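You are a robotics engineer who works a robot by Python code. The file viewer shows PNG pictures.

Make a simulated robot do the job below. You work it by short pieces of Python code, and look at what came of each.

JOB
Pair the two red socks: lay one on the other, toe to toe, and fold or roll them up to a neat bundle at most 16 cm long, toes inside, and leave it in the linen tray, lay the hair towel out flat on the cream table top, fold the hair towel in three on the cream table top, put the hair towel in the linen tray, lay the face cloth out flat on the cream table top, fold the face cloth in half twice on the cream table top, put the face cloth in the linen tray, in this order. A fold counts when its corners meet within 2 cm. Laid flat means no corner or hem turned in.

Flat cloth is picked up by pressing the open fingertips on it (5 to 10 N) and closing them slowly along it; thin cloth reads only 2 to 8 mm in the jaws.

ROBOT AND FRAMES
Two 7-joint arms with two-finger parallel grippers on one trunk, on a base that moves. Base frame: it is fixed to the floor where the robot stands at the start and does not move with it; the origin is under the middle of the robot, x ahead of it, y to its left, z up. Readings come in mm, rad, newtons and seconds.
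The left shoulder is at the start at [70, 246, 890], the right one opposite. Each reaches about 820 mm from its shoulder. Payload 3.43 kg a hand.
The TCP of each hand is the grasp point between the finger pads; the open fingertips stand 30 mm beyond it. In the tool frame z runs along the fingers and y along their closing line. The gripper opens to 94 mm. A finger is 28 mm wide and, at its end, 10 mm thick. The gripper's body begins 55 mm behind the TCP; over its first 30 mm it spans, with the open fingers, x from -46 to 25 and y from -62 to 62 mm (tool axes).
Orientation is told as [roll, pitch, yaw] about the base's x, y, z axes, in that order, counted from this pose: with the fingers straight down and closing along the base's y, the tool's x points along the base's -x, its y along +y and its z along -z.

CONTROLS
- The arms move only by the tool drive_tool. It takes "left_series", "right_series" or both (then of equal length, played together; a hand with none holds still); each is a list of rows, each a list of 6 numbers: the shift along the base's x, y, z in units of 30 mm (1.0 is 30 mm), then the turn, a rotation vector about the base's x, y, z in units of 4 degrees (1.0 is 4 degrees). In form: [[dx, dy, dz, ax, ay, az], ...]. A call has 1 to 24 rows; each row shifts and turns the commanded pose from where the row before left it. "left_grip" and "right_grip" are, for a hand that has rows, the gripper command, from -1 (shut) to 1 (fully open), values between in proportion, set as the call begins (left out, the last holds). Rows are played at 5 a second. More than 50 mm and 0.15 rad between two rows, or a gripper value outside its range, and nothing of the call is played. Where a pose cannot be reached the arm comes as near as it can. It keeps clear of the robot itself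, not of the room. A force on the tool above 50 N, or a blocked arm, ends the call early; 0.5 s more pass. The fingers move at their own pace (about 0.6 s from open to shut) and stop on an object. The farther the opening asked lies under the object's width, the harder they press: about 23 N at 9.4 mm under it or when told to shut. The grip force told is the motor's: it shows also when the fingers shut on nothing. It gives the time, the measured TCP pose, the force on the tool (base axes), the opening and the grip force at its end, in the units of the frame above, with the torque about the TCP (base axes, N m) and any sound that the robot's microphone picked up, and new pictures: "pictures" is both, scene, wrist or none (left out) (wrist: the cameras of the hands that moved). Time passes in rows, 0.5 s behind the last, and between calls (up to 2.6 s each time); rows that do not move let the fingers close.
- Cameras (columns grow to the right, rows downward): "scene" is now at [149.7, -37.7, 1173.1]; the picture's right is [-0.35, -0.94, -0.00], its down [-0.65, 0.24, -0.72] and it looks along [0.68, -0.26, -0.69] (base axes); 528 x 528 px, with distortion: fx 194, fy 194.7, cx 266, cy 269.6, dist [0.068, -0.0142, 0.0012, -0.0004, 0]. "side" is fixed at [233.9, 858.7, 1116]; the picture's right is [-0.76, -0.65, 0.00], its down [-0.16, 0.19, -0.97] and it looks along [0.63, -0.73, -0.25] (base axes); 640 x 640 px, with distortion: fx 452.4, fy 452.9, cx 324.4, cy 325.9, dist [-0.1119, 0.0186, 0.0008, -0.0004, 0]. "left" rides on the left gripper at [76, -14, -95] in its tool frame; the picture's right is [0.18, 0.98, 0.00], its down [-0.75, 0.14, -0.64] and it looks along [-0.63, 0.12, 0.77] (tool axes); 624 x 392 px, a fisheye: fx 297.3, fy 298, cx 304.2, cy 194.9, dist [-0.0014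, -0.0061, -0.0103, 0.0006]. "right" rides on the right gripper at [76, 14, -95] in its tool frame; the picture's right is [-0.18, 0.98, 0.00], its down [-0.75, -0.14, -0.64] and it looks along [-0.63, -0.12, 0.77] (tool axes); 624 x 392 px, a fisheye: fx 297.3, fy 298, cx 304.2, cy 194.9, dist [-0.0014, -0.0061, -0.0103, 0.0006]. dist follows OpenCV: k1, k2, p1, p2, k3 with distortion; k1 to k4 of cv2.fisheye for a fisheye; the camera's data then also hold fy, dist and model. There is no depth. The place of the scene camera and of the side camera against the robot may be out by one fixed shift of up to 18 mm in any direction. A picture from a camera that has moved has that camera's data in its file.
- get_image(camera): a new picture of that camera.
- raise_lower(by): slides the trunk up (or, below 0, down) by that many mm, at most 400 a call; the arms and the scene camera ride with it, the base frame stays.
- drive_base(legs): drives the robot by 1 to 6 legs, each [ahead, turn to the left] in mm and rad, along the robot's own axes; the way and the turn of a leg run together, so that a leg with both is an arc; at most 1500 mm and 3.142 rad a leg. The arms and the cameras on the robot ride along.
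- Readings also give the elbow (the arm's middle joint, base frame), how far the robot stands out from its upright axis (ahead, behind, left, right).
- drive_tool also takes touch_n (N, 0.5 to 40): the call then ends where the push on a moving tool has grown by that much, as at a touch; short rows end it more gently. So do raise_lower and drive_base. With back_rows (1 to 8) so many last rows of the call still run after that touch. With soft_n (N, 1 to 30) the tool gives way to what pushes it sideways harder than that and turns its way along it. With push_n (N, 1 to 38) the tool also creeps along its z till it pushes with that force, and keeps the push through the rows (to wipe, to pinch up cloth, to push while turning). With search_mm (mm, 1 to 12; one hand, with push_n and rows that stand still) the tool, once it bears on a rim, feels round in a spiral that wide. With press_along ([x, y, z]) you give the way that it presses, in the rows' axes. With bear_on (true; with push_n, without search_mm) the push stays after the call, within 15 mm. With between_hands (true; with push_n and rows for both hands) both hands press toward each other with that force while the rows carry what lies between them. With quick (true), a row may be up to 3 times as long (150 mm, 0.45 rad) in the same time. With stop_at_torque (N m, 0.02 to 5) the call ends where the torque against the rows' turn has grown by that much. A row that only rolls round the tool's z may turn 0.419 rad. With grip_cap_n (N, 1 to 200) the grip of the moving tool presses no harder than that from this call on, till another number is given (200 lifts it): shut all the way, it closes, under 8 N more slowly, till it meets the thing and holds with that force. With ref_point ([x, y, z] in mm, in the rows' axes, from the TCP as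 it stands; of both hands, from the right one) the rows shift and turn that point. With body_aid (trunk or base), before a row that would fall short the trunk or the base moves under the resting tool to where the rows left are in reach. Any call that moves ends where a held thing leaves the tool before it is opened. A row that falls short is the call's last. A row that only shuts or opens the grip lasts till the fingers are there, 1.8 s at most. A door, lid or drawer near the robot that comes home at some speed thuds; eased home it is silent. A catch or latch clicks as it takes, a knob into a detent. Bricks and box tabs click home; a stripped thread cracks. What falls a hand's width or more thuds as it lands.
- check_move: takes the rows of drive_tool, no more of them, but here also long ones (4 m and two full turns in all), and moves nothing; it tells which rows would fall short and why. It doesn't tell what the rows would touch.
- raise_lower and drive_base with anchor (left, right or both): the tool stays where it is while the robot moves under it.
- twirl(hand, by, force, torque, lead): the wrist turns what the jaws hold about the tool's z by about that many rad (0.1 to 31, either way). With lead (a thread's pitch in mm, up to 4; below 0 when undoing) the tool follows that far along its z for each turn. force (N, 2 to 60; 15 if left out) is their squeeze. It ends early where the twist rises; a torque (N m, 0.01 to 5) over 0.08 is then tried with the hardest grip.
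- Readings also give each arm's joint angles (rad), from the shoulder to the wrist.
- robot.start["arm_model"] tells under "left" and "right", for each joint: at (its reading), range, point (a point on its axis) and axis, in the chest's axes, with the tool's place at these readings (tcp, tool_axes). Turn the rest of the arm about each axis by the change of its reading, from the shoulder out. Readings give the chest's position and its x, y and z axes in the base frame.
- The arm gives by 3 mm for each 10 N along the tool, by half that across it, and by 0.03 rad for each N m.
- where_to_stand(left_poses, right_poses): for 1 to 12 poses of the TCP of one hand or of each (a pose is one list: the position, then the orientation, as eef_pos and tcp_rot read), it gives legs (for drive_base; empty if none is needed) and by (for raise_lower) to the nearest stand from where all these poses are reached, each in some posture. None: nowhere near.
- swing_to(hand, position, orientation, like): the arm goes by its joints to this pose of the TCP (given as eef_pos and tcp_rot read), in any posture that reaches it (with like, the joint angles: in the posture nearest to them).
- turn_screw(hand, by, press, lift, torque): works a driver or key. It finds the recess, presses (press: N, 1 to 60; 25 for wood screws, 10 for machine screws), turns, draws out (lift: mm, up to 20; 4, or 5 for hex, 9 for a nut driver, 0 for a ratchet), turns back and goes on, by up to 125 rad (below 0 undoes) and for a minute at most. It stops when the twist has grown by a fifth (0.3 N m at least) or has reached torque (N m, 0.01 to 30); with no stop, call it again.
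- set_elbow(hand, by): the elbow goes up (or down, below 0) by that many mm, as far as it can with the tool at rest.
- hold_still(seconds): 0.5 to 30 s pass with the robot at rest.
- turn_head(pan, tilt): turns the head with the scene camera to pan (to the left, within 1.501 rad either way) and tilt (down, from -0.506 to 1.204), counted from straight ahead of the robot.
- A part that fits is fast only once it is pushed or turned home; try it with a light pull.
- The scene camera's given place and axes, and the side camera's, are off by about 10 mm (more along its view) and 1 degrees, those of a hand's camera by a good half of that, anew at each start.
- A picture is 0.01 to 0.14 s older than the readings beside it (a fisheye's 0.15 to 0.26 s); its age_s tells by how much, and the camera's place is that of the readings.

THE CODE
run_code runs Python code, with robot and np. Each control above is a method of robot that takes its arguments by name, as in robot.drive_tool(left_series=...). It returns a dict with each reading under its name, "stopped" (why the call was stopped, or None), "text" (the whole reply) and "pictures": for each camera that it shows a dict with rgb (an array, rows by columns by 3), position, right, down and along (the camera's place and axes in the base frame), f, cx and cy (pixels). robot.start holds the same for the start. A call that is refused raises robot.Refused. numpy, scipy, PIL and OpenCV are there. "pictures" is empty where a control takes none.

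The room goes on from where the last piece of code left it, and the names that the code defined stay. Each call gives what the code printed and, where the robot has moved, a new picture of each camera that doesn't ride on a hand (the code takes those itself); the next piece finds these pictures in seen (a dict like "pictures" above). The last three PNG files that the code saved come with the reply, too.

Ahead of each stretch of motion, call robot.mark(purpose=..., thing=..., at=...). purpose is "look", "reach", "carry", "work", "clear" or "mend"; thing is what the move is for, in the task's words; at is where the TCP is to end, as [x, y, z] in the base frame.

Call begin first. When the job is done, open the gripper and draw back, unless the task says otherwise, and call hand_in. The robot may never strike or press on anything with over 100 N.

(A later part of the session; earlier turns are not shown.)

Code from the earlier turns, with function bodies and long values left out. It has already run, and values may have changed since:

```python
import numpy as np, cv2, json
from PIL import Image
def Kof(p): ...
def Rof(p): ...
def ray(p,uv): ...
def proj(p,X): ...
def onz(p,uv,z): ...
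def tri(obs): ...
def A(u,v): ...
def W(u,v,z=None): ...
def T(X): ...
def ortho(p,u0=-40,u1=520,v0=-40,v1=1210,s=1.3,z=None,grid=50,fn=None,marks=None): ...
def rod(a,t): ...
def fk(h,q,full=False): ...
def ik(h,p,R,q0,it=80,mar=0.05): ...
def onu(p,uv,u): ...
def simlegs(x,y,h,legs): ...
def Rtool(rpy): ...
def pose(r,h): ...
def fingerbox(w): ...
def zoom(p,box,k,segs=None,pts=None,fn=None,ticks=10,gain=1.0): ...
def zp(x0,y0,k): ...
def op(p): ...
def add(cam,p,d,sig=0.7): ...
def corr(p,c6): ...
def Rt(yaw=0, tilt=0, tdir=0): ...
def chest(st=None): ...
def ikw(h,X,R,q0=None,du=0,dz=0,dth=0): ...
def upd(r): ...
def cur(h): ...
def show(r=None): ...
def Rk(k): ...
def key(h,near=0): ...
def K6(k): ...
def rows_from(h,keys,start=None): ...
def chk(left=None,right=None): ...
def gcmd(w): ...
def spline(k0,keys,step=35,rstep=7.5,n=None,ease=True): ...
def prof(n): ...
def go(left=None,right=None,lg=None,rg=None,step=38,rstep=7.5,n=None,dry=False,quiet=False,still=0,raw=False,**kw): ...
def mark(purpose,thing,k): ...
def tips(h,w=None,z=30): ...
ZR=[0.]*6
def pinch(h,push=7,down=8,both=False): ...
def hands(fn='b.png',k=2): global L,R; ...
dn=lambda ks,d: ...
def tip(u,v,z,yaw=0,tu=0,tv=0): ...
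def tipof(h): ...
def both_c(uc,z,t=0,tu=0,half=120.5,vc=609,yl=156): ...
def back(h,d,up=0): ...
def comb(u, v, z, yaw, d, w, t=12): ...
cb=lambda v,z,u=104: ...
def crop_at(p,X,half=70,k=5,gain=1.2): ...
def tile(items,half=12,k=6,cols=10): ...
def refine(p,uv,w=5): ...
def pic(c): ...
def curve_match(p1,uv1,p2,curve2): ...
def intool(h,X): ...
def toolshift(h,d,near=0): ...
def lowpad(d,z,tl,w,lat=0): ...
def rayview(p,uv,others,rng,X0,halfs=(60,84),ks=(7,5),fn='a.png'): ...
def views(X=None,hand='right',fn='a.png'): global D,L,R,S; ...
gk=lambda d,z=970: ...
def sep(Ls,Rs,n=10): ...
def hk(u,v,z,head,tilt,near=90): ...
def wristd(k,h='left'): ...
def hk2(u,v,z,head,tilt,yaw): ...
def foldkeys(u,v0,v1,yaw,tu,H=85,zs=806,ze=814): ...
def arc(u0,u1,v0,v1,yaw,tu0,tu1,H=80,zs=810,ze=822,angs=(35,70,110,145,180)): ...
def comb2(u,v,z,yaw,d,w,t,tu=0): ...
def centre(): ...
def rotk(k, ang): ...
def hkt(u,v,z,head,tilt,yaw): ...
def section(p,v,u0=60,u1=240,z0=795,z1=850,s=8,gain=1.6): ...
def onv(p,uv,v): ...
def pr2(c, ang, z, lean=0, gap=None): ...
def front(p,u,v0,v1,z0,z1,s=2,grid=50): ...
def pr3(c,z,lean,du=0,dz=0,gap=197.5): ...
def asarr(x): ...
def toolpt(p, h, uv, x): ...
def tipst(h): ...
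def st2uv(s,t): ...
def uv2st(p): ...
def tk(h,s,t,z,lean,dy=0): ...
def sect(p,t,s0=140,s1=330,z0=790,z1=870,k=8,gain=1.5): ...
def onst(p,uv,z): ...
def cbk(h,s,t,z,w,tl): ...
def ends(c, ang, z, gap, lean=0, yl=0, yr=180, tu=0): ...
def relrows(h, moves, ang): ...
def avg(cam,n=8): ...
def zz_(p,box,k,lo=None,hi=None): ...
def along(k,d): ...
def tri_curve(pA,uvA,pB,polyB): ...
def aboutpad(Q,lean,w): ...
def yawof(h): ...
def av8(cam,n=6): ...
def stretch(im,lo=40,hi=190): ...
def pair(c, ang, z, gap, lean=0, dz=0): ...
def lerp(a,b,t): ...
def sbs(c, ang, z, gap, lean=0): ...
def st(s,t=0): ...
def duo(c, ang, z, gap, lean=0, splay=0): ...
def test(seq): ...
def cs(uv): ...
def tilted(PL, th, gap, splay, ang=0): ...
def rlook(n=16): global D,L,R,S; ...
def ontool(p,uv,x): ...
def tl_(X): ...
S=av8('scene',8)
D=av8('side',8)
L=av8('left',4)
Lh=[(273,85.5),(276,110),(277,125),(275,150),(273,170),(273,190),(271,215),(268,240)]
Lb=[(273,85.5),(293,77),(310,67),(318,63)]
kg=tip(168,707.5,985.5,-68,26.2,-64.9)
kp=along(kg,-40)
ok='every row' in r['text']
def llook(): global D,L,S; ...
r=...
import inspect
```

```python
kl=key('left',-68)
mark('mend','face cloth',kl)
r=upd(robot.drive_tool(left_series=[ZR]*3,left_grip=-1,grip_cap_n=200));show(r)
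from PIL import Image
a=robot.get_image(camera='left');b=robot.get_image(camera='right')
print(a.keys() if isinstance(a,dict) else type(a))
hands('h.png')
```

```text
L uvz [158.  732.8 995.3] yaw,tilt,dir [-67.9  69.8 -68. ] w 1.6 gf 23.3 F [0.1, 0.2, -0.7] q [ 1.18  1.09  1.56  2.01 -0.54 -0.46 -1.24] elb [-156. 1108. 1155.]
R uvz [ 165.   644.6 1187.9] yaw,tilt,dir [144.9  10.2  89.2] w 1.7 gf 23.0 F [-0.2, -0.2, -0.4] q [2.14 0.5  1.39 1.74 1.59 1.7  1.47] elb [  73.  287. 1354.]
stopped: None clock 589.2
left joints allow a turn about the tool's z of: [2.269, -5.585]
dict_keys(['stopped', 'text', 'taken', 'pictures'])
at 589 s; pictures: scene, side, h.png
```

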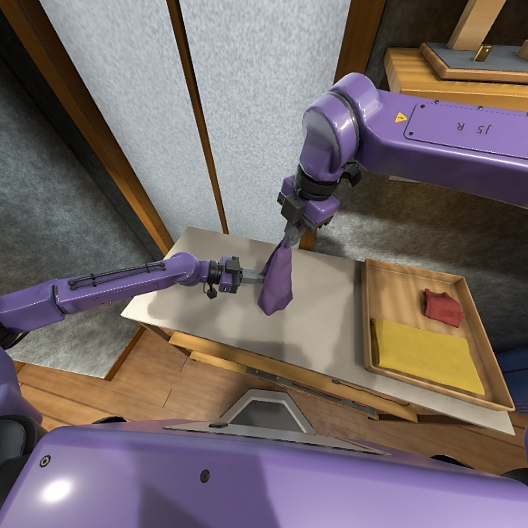

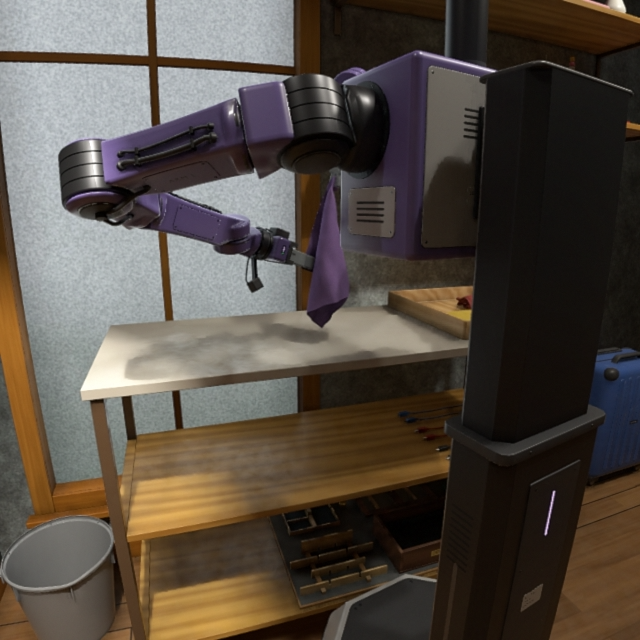

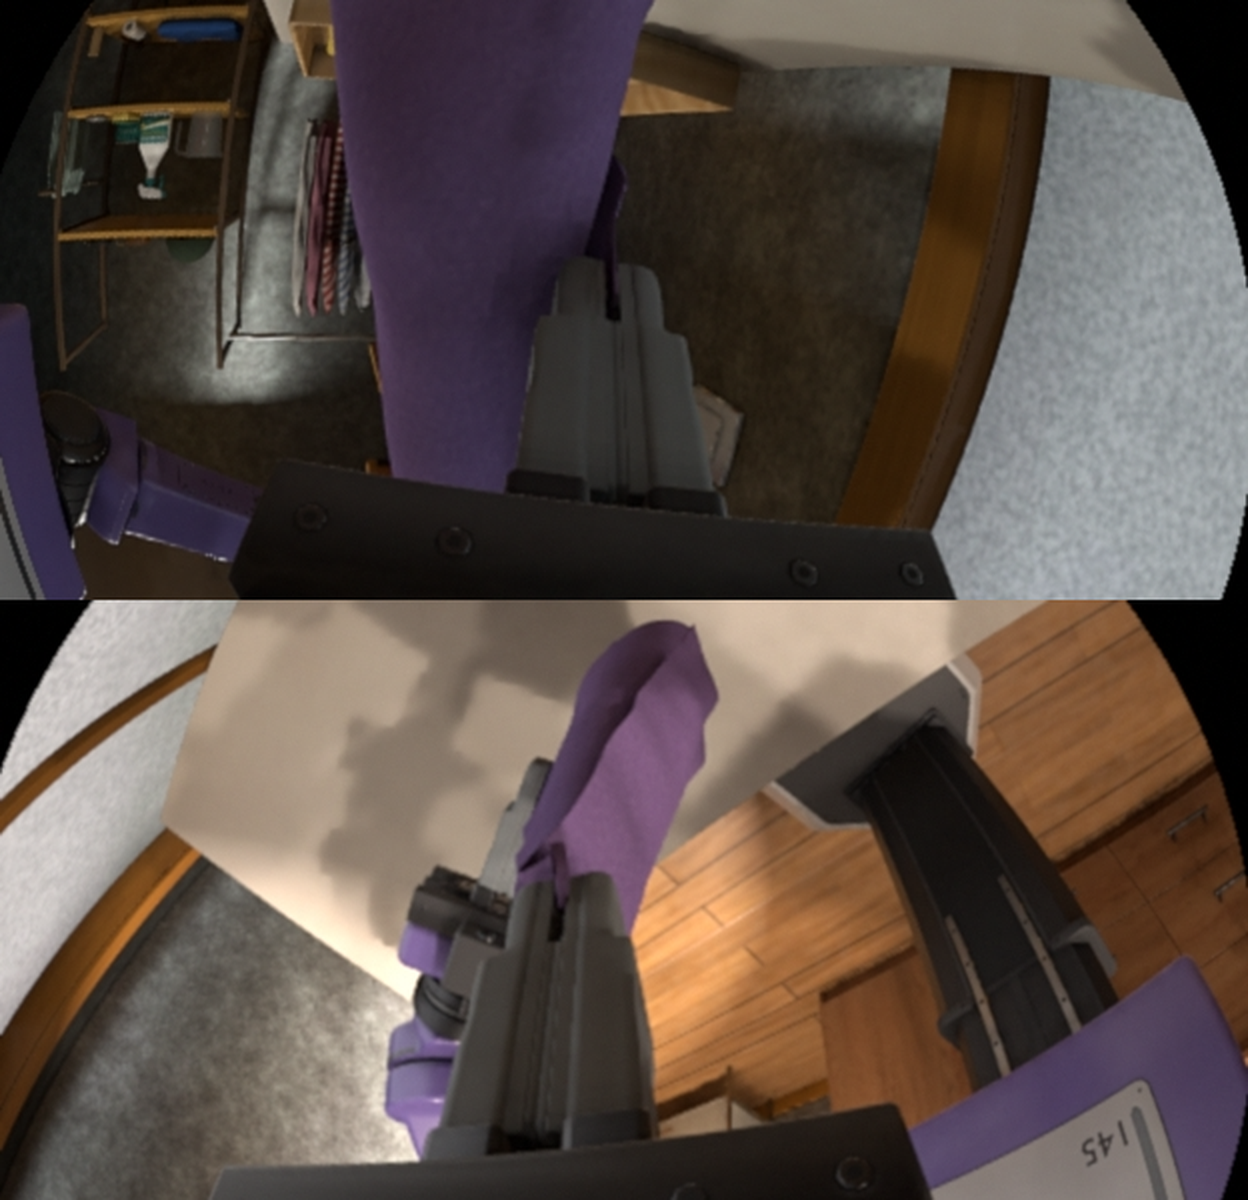

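```python
A0=-3.0
Lk=[tip(168,775,1045,-76,17,-45),tip(168,795,1085,-85,7,-20)]
Rk_=[tip(165,635,1152,127,0,7),tip(166,612,1125,105,0,3)]
a,b=duo((170,703),A0,1085,208)
Lk.append(a);Rk_.append(b)
print(np.round(Lk,1),np.round(Rk_,1))
r=go(left=Lk,right=Rk_,dry=True,step=22,rstep=6.5)
print(r['text'][:400])
f0=np.array([np.cos(np.radians(A0)),np.sin(np.radians(A0))]);c0=np.array([170,703.])
def lay(d,z,lean,gap=228): return duo(c0+(d-170)*f0,A0,z,gap,lean)
prof=[(290,1068,18),(392,1045,30),(372,1005,24),(330,960,12),(280,915,-2),(225,875,-15),(170,845,-25),(120,826,-32),(72,818,-35)]
print(test(list(zip(Lk,Rk_))+[lay(*p) for p in prof]))
```

```text
[[ 160.1  795.9 1065.   -76.    17.   -45. ]
 [ 164.4  805.2 1113.   -85.     7.   -20. ]
 [ 175.4  806.9 1115.   -93.     0.    -0. ]] [[ 165.   631.3 1181.8  127.     0.     7. ]
 [ 166.   610.4 1155.   105.     0.     3. ]
 [ 164.6  599.1 1115.    87.     0.     0. ]]
15 rows: every row is in reach
every row is in reach
every row is in reach
at 589 s; pictures: scene, side
```

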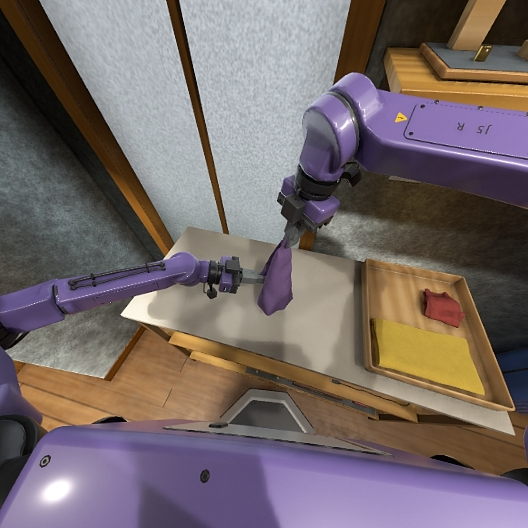

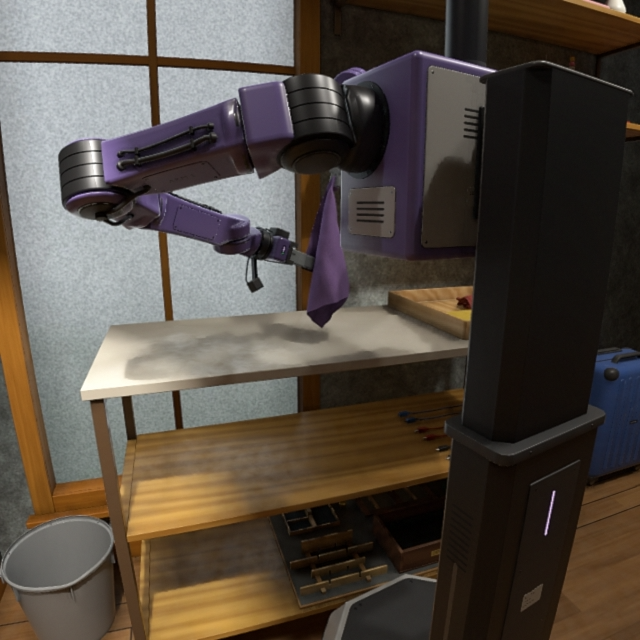

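```python
mark('mend','face cloth',Lk[-1])
r=go(left=Lk,right=Rk_,step=22,rstep=6.5)
hands('h.png')
```

```text
Traceback (most recent call last):
  File "code258", line 2, in <module>
    r=go(left=Lk,right=Rk_,step=22,rstep=6.5)
TypeError: 'list' object is not callable
at 589 s; pictures: none, as the robot has not moved
```

```python
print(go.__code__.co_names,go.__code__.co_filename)
import dis,linecache
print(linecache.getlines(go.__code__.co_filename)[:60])
dis.dis(go)
```

```text
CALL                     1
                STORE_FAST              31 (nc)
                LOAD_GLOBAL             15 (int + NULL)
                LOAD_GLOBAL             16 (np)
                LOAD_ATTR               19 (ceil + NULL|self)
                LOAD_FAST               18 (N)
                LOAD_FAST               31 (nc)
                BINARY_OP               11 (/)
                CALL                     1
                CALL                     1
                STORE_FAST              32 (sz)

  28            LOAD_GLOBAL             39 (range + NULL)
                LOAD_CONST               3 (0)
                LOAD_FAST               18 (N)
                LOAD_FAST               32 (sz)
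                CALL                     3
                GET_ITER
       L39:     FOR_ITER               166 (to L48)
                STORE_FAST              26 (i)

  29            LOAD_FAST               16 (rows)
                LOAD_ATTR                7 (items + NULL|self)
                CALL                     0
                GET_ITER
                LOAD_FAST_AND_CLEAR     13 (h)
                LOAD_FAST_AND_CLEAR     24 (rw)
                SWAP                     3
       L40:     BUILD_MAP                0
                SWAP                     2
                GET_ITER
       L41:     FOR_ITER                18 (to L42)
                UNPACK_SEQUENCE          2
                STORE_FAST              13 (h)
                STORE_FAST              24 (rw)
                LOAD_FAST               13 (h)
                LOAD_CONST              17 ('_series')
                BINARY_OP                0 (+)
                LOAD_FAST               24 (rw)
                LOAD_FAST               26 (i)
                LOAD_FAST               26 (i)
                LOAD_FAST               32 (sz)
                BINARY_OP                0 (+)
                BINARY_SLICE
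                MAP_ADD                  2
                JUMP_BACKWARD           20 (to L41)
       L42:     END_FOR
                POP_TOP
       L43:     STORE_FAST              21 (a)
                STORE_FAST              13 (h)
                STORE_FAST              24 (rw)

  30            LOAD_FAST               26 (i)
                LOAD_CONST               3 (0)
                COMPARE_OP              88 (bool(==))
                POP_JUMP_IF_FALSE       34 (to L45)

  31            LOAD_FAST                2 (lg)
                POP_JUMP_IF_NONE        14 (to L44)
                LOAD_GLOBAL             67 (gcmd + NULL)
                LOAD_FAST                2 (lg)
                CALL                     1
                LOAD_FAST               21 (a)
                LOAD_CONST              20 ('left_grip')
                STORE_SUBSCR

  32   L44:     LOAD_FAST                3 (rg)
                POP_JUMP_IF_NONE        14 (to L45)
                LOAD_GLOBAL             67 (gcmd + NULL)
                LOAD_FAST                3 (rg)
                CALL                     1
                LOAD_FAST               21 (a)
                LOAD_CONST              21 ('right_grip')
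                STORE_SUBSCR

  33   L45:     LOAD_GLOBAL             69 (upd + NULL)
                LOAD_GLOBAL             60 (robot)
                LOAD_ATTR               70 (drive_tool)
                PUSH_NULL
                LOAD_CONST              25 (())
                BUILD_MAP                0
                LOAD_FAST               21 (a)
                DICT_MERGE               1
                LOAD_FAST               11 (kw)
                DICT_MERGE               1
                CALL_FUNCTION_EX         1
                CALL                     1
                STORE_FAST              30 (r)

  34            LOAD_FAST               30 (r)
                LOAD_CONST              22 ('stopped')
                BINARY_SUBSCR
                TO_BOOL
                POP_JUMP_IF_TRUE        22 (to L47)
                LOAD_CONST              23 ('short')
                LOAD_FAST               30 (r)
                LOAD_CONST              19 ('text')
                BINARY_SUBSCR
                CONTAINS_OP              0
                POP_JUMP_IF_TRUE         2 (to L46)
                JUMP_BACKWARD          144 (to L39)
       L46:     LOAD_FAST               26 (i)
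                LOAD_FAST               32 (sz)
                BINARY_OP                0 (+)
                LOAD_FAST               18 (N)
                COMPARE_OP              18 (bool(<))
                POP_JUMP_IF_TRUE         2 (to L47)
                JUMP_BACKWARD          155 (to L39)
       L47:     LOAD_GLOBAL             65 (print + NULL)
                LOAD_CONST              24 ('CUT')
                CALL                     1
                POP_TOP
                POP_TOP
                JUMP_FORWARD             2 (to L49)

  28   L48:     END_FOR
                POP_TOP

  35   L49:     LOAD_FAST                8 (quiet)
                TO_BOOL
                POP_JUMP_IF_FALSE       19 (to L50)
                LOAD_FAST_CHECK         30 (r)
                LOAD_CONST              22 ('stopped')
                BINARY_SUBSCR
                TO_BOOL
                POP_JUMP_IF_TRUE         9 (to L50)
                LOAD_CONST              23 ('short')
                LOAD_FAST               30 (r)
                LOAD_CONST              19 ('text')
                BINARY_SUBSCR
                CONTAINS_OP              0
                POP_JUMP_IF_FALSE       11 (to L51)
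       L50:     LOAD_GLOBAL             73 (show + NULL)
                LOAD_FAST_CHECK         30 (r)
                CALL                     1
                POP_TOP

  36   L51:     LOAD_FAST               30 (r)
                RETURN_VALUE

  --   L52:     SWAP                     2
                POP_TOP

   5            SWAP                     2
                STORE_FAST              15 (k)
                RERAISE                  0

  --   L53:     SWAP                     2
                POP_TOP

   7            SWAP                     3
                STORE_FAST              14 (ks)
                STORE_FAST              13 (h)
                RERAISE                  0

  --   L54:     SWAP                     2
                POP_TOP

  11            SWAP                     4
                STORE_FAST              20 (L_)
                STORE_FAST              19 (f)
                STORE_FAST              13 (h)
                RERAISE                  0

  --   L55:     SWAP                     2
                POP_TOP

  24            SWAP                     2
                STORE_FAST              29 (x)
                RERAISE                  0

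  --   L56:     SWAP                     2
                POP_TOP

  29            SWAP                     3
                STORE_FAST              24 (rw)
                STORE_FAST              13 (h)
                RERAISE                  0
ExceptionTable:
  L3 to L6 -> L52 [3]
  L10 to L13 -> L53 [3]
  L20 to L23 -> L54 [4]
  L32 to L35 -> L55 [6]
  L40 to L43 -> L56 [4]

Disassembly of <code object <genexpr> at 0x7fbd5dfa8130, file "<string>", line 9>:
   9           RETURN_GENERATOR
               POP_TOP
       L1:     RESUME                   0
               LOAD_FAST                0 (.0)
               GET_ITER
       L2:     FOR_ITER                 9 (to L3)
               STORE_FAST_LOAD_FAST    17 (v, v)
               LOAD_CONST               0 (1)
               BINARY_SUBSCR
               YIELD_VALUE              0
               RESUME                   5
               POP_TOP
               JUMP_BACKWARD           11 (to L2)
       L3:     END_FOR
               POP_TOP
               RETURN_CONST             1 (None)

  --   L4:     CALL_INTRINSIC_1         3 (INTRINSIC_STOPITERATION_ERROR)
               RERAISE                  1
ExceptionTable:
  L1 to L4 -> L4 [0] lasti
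at 589 s; pictures: none, as the robot has not moved
```

```python
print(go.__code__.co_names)
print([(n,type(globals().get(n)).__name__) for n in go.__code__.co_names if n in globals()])
out={}
for ins in dis.get_instructions(go):
    ln=ins.positions.lineno
    if ins.opname in('LOAD_GLOBAL','LOAD_FAST','LOAD_CONST','STORE_FAST','LOAD_ATTR','BINARY_OP','COMPARE_OP','CALL','LOAD_FAST_LOAD_FAST','BINARY_SUBSCR','CALL_KW'):
        out.setdefault(ln,[]).append((ins.opname[:1]+':' if ins.opname.startswith('STORE') else '')+(str(ins.argrepr).replace(' + NULL','').replace('|self','') or ins.opname+str(ins.arg or '')))
for k in sorted(x for x in out if x): print(k,' '.join(out[k]))
```

```text
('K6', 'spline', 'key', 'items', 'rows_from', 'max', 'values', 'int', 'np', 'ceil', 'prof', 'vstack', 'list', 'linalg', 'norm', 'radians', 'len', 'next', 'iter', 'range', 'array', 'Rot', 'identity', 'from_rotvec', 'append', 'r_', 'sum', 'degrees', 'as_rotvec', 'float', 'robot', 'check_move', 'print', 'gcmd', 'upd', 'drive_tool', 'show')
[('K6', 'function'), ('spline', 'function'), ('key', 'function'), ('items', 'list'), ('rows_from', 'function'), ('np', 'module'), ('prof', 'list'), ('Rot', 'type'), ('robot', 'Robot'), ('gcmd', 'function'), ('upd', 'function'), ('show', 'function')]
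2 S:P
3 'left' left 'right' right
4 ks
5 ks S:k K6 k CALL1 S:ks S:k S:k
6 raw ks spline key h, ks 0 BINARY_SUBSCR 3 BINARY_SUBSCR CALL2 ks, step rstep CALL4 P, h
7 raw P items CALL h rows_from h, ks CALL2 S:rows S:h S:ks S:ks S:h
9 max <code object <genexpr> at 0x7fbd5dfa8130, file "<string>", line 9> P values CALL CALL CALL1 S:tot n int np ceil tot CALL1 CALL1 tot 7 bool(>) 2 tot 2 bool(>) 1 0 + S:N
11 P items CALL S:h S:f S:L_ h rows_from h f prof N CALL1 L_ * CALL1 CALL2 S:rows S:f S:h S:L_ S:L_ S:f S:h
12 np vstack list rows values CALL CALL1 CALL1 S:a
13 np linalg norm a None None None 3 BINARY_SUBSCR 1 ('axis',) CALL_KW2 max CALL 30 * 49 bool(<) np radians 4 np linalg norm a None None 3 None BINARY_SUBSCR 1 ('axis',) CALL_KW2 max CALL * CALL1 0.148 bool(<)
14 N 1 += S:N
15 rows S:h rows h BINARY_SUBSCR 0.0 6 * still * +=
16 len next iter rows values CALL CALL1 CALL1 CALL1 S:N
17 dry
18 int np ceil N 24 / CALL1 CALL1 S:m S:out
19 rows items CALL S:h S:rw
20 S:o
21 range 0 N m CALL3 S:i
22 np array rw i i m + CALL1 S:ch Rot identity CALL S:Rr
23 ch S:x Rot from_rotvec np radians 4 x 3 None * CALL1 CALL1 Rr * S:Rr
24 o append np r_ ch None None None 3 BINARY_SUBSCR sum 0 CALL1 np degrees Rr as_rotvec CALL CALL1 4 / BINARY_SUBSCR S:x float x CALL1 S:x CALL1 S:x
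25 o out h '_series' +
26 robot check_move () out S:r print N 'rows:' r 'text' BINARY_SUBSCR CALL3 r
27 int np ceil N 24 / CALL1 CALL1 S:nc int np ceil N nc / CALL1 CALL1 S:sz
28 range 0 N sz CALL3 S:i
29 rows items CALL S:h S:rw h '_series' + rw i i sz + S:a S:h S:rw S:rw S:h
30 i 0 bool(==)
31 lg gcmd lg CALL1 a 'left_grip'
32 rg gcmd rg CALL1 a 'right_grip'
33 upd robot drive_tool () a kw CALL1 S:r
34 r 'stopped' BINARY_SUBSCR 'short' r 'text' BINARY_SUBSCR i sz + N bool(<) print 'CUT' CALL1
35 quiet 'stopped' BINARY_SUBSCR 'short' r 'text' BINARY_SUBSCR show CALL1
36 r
at 589 s; pictures: none, as the robot has not moved
```

```python
LAYP=list(prof)
def prof(N):
    w=np.ones(N)
    if N>=9: w[0]=w[-1]=0.35;w[1]=w[-2]=0.7
    elif N>=4: w[0]=w[-1]=0.55
    return np.cumsum(w)/w.sum()
r=go(left=Lk,right=Rk_,dry=True,step=22,rstep=6.5)
f_,L_=spline(key('left',Lk[0][3]),Lk,22,6.5)
print(L_,np.round(f_(prof(15)*L_),0))
if 'every row' in r['text']:
    mark('mend','face cloth',Lk[-1])
    r=go(left=Lk,right=Rk_,step=22,rstep=6.5)
    hands('h.png')
```

```text
15 rows: every row is in reach
12.126962757682582 [[ 1.580e+02  7.400e+02  1.001e+03 -6.800e+01  2.600e+01 -6.300e+01]
 [ 1.580e+02  7.530e+02  1.013e+03 -7.000e+01  2.400e+01 -6.100e+01]
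 [ 1.590e+02  7.700e+02  1.029e+03 -7.100e+01  2.200e+01 -5.700e+01]
 [ 1.590e+02  7.830e+02  1.044e+03 -7.300e+01  2.000e+01 -5.200e+01]
 [ 1.600e+02  7.930e+02  1.058e+03 -7.500e+01  1.800e+01 -4.800e+01]
 [ 1.600e+02  7.970e+02  1.070e+03 -7.700e+01  1.600e+01 -4.300e+01]
 [ 1.610e+02  8.000e+02  1.084e+03 -7.900e+01  1.400e+01 -3.800e+01]
 [ 1.620e+02  8.020e+02  1.096e+03 -8.100e+01  1.200e+01 -3.200e+01]
 [ 1.630e+02  8.040e+02  1.107e+03 -8.200e+01  1.000e+01 -2.700e+01]
 [ 1.640e+02  8.050e+02  1.112e+03 -8.400e+01  8.000e+00 -2.200e+01]
 [ 1.660e+02  8.060e+02  1.114e+03 -8.600e+01  6.000e+00 -1.600e+01]
 [ 1.680e+02  8.060e+02  1.114e+03 -8.900e+01  4.000e+00 -1.100e+01]
 [ 1.720e+02  8.070e+02  1.115e+03 -9.100e+01  2.000e+00 -6.000e+00]
 [ 1.740e+02  8.070e+02  1.115e+03 -9.200e+01  1.000e+00 -2.000e+00]
 [ 1.750e+02  8.070e+02  1.115e+03 -9.300e+01  0.000e+00  0.000e+00]]
L uvz [ 174.1  806.1 1114.1] yaw,tilt,dir [-93.1   0.1  -3.1] w 1.6 gf 22.9 F [-0.2, 0.1, 0.2] q [ 2.07  0.67  1.24  1.76 -0.63 -1.8  -0.23] elb [ -71. 1038. 1318.]
R uvz [ 164.1  597.8 1115.5] yaw,tilt,dir [  87.4    0.2 -164.2] w 1.7 gf 23.3 F [1.0, 0.0, 0.2] q [2.09 0.54 1.27 1.85 1.47 1.73 2.48] elb [  79.  276. 1339.]
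stopped: None clock 592.8
left joints allow a turn about the tool's z of: [3.491, -4.363]
right joints allow a turn about the tool's z of: [0.524, -5.411]
at 593 s; pictures: scene, side, h.png
```

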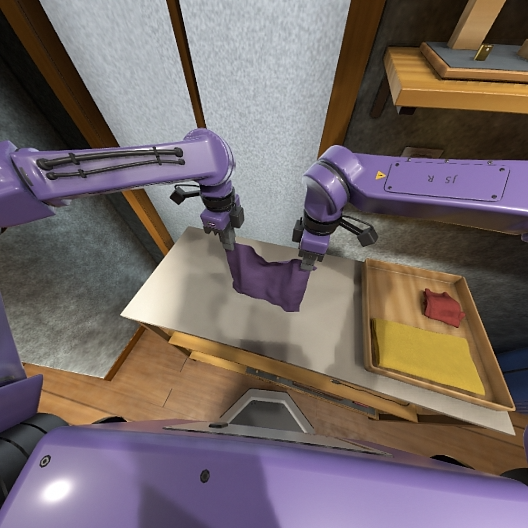

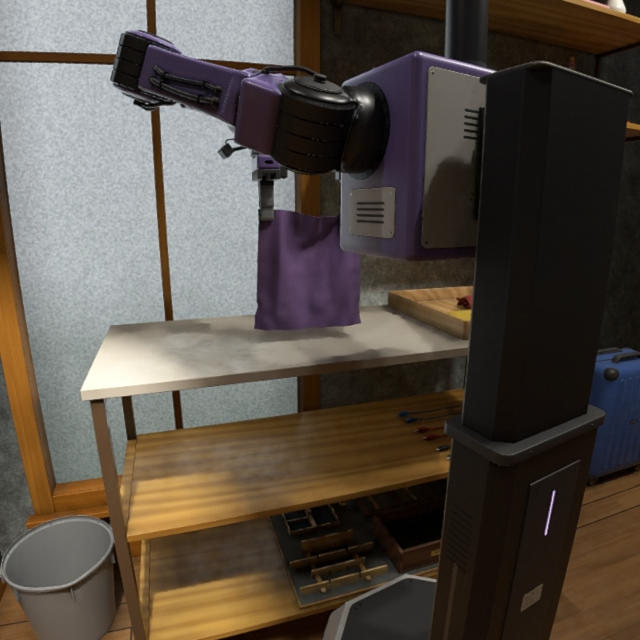

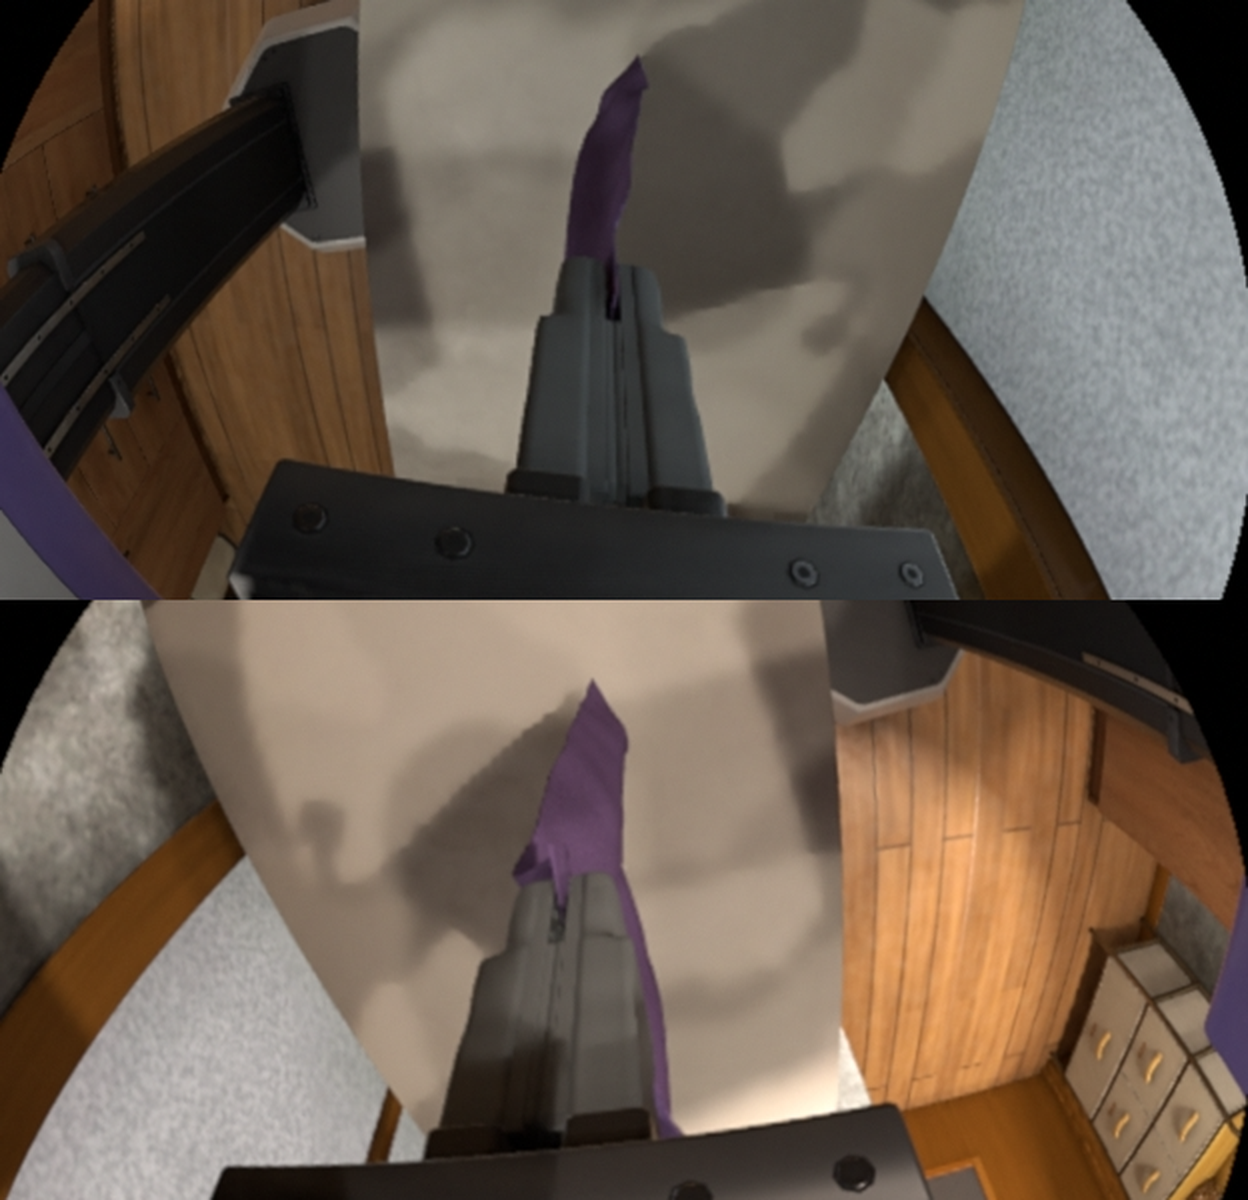

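```python
ps=pic('scene');pd_=pic('side');pr=pic('right');pl=pic('left')
ps['rgb']=av8('scene',8);pd_['rgb']=av8('side',8);pr['rgb']=av8('right',6)
zoom(ps,(210,215,340,325),9,fn='a.png',gain=1.7)
zoom(pd_,(235,180,375,345),7,fn='b.png',gain=1.7)
zoom(pr,(200,20,420,392),3,fn='c.png',gain=1.4,ticks=20)
```

```text
Traceback (most recent call last):
  File "code262", line 3, in <module>
    zoom(ps,(210,215,340,325),9,fn='a.png',gain=1.7)
    ~~~~^^^^^^^^^^^^^^^^^^^^^^^^^^^^^^^^^^^^^^^^^^^^
  File "code9", line 13, in zoom
    im=cv2.resize(p['rgb'][y0:y1,x0:x1],None,fx=k,fy=k,interpolation=cv2.INTER_CUBIC)
                  ~~~~~~~~^^^^^^^^^^^^^
KeyError: (slice(215, 325, None), slice(210, 340, None))
at 594 s; pictures: none, as the robot has not moved
```

```python
ps=av8('scene',8);pd_=av8('side',8);pr=av8('right',6)
zoom(ps,(210,215,340,325),9,fn='a.png',gain=1.7)
zoom(pd_,(235,180,375,345),7,fn='b.png',gain=1.7)
zoom(pr,(200,20,420,392),3,fn='c.png',gain=1.4,ticks=20)
```

```text
at 594 s; pictures: a.png, b.png, c.png
```

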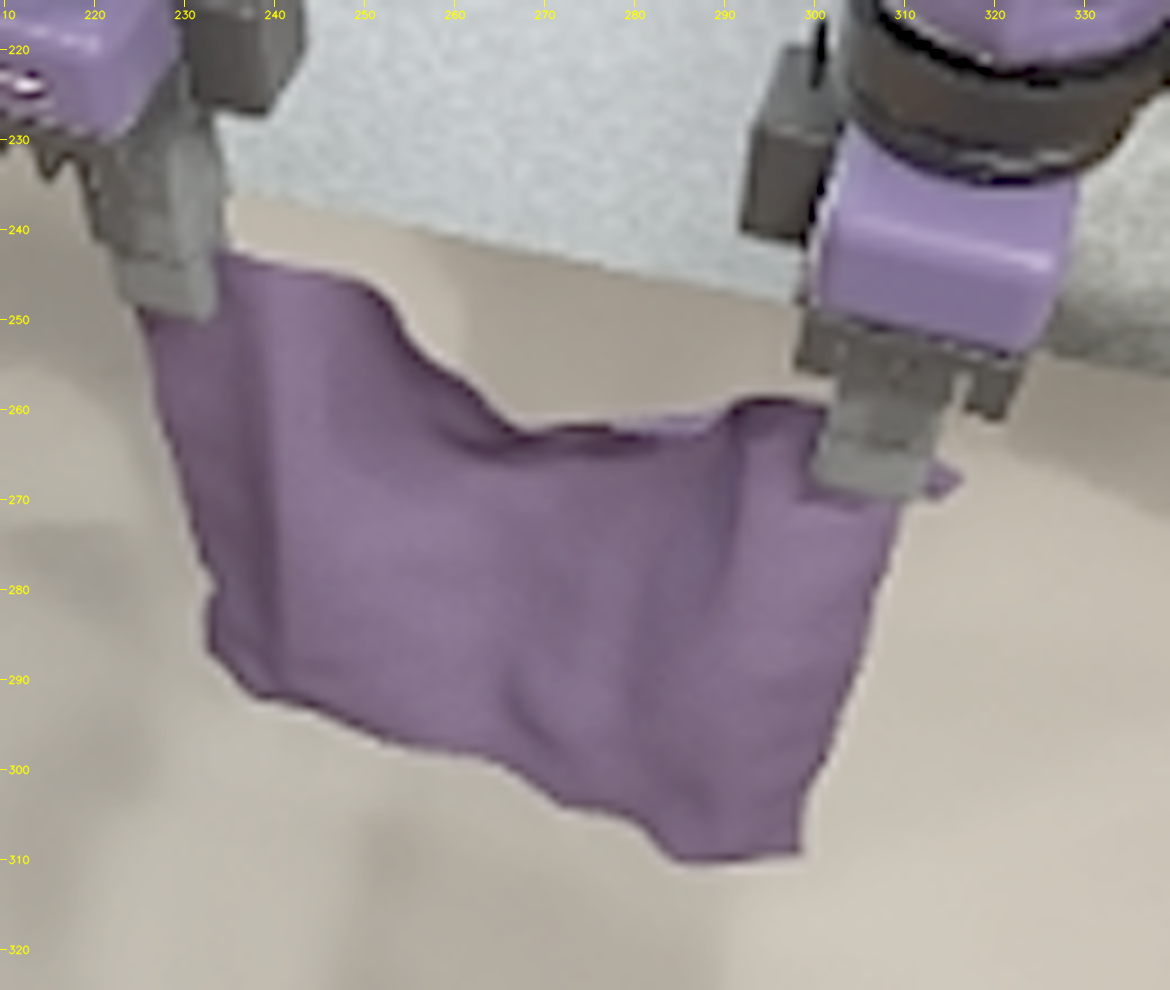

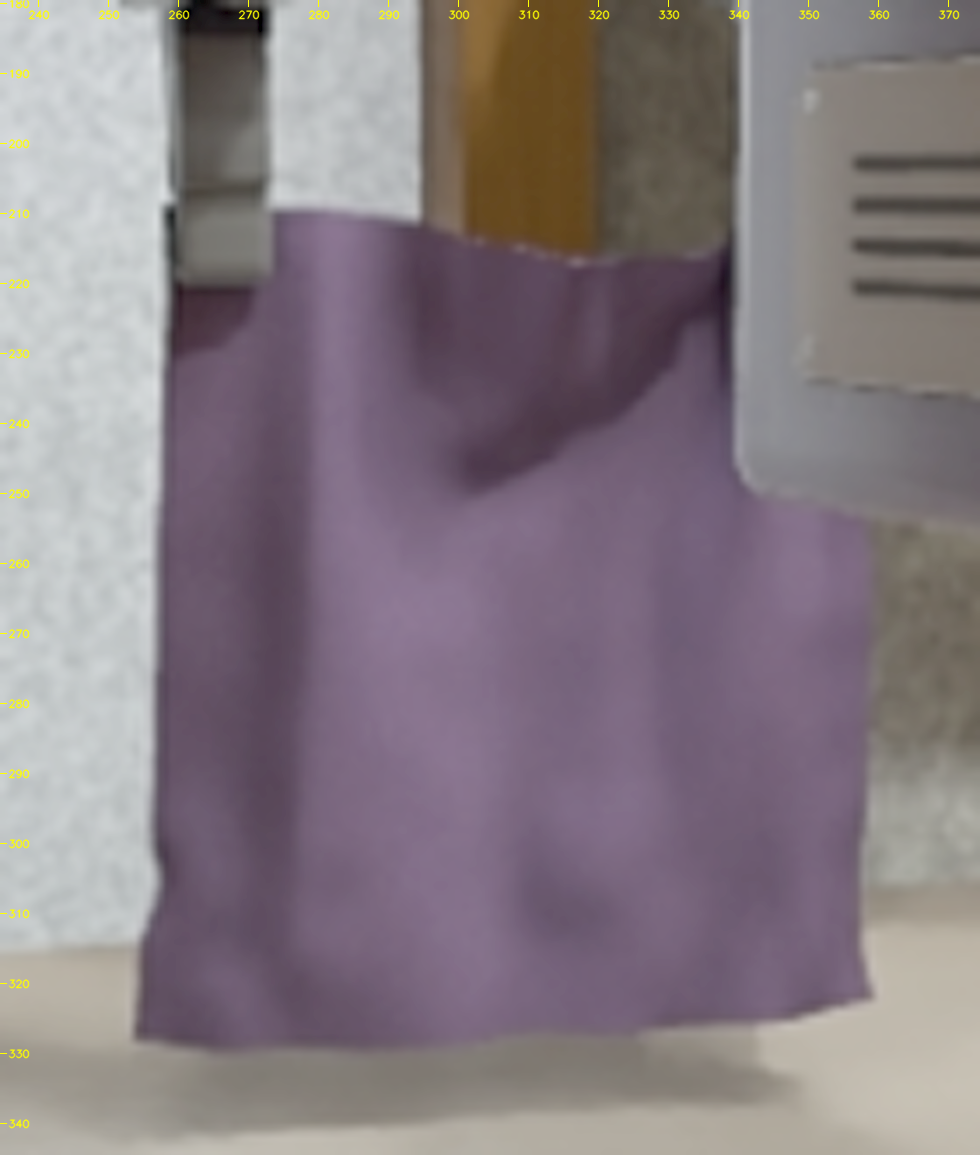

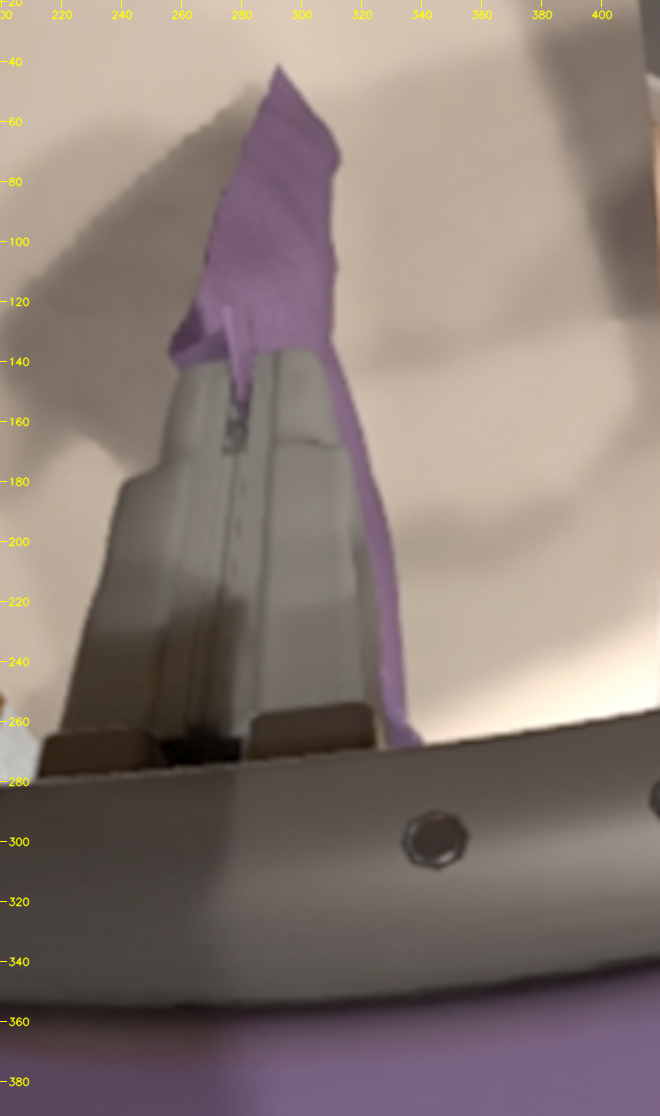

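```python
seq=[lay(290,1072,17,220),lay(395,1060,30,229)]
Ls=[a for a,b in seq];Rs=[b for a,b in seq]
r=go(left=Ls,right=Rs,dry=True,step=26,rstep=6)
if 'every row' in r['text']:
    mark('carry','face cloth',Ls[-1])
    r=go(left=Ls,right=Rs,step=26,rstep=6)
ps=av8('scene',6);pd_=av8('side',6)
X=W(395,690,950)
crop=lambda p,X,h:tuple(int(x) for x in np.r_[np.ravel(proj(p,X))[:2]-h,np.ravel(proj(p,X))[:2]+h])
zoom(ps,crop(ps,X,60),8,fn='a.png',gain=1.7)
zoom(pd_,crop(pd_,X,80),6,fn='b.png',gain=1.7)
```

```text
11 rows: every row is in reach
L uvz [ 387.2  807.4 1087.3] yaw,tilt,dir [-93.2  30.   -3.8] w 1.6 gf 23.0 F [-0.3, 0.9, -0.6] q [ 1.78  0.39  1.34  1.18 -1.27 -1.25 -0.62] elb [  -3.  973. 1264.]
R uvz [ 374.   578.7 1083.8] yaw,tilt,dir [86.5 29.7 -2.9] w 1.7 gf 23.1 F [0.0, 0.7, 0.4] q [1.98 0.43 1.11 1.46 1.08 1.38 2.48] elb [ 101.  305. 1310.]
stopped: None clock 597.2
left joints allow a turn about the tool's z of: [2.443, -4.538]
right joints allow a turn about the tool's z of: [1.571, -5.411]
at 599 s; pictures: scene, side, a.png, b.png
```

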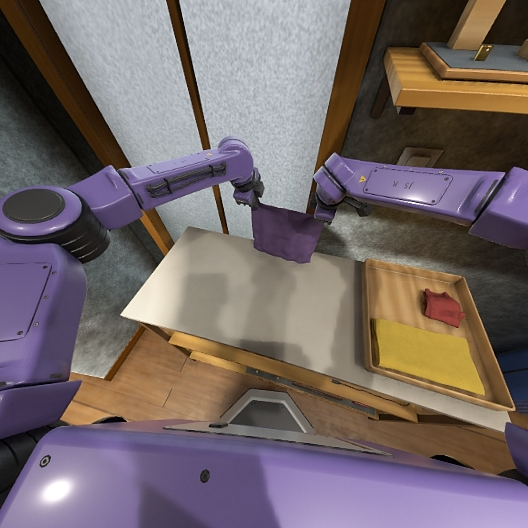

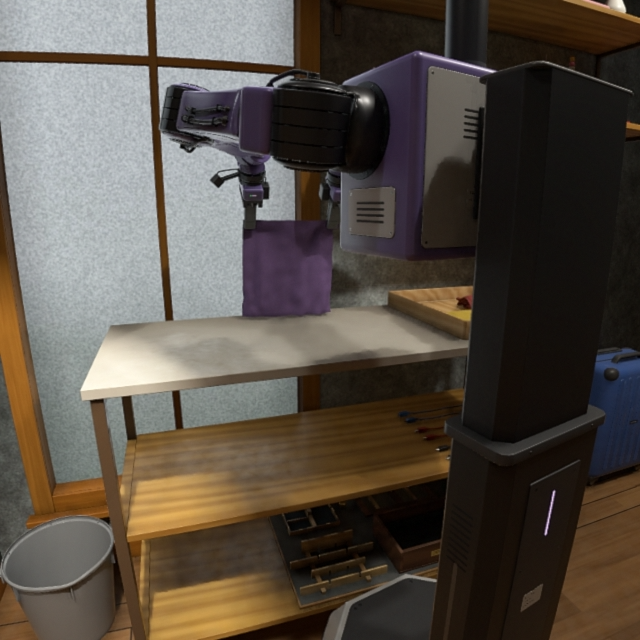

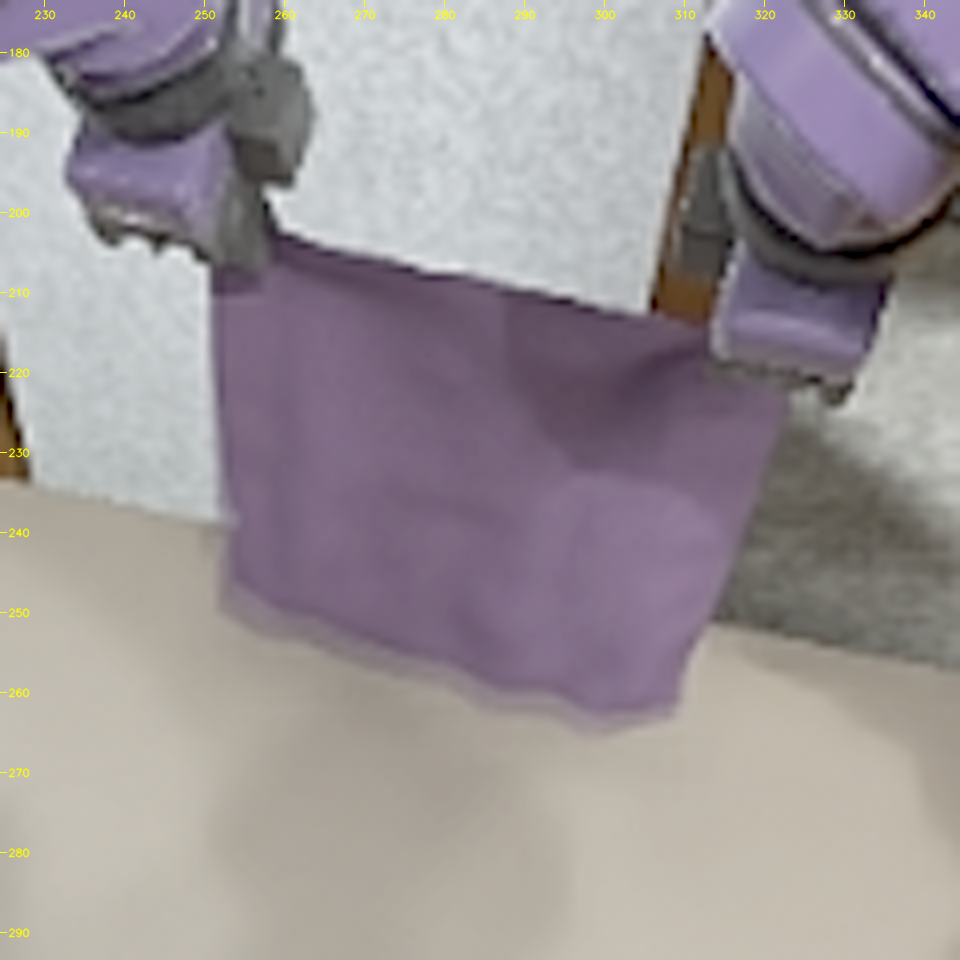

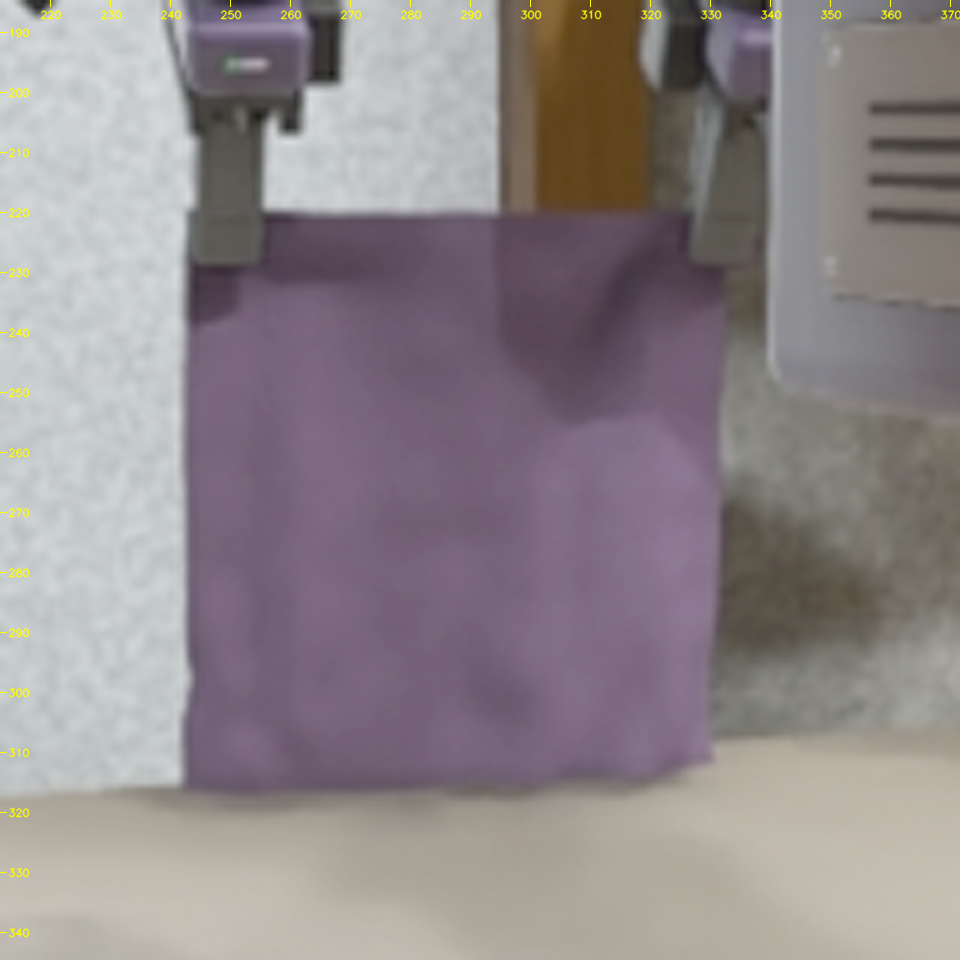

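```python
LAYP=[(368,1040,26),(325,1002,18),(275,957,7),(222,910,-6),(170,866,-18),(120,834,-29),(64,818,-35)]
seq=[lay(*p,229) for p in LAYP]
Ls=[a for a,b in seq];Rs=[b for a,b in seq]
r=go(left=Ls,right=Rs,dry=True,step=21,rstep=6)
if 'every row' in r['text']:
    mark('carry','face cloth',Ls[-1])
    r=go(left=Ls,right=Rs,step=21,rstep=6)
ps=av8('scene',6);pd_=av8('side',6)
X=W(190,700,802)
zoom(ps,crop(ps,X,60),8,fn='a.png',gain=1.5)
zoom(pd_,crop(pd_,X,90),6,fn='b.png',gain=1.5)
hands('h.png')
```

```text
21 rows: every row is in reach
L uvz [ 86.4 822.3 842.6] yaw,tilt,dir [-92.9  35.1 176.8] w 1.6 gf 22.9 F [-0.2, 0.3, 0.0] q [ 1.5   0.49  1.04  1.48 -0.62 -1.78 -0.38] elb [ -15. 1002. 1180.]
R uvz [ 75.9 593.2 844.2] yaw,tilt,dir [ 87.2  34.9 177.3] w 1.7 gf 22.8 F [1.2, 0.1, -0.3] q [1.42 0.46 1.15 1.62 1.6  1.47 2.35] elb [ 111.  302. 1158.]
stopped: None clock 604.8
left joints allow a turn about the tool's z of: [3.316, -4.363]
right joints allow a turn about the tool's z of: [0.698, -5.236]
at 605 s; pictures: scene, side, a.png, b.png, h.png
```

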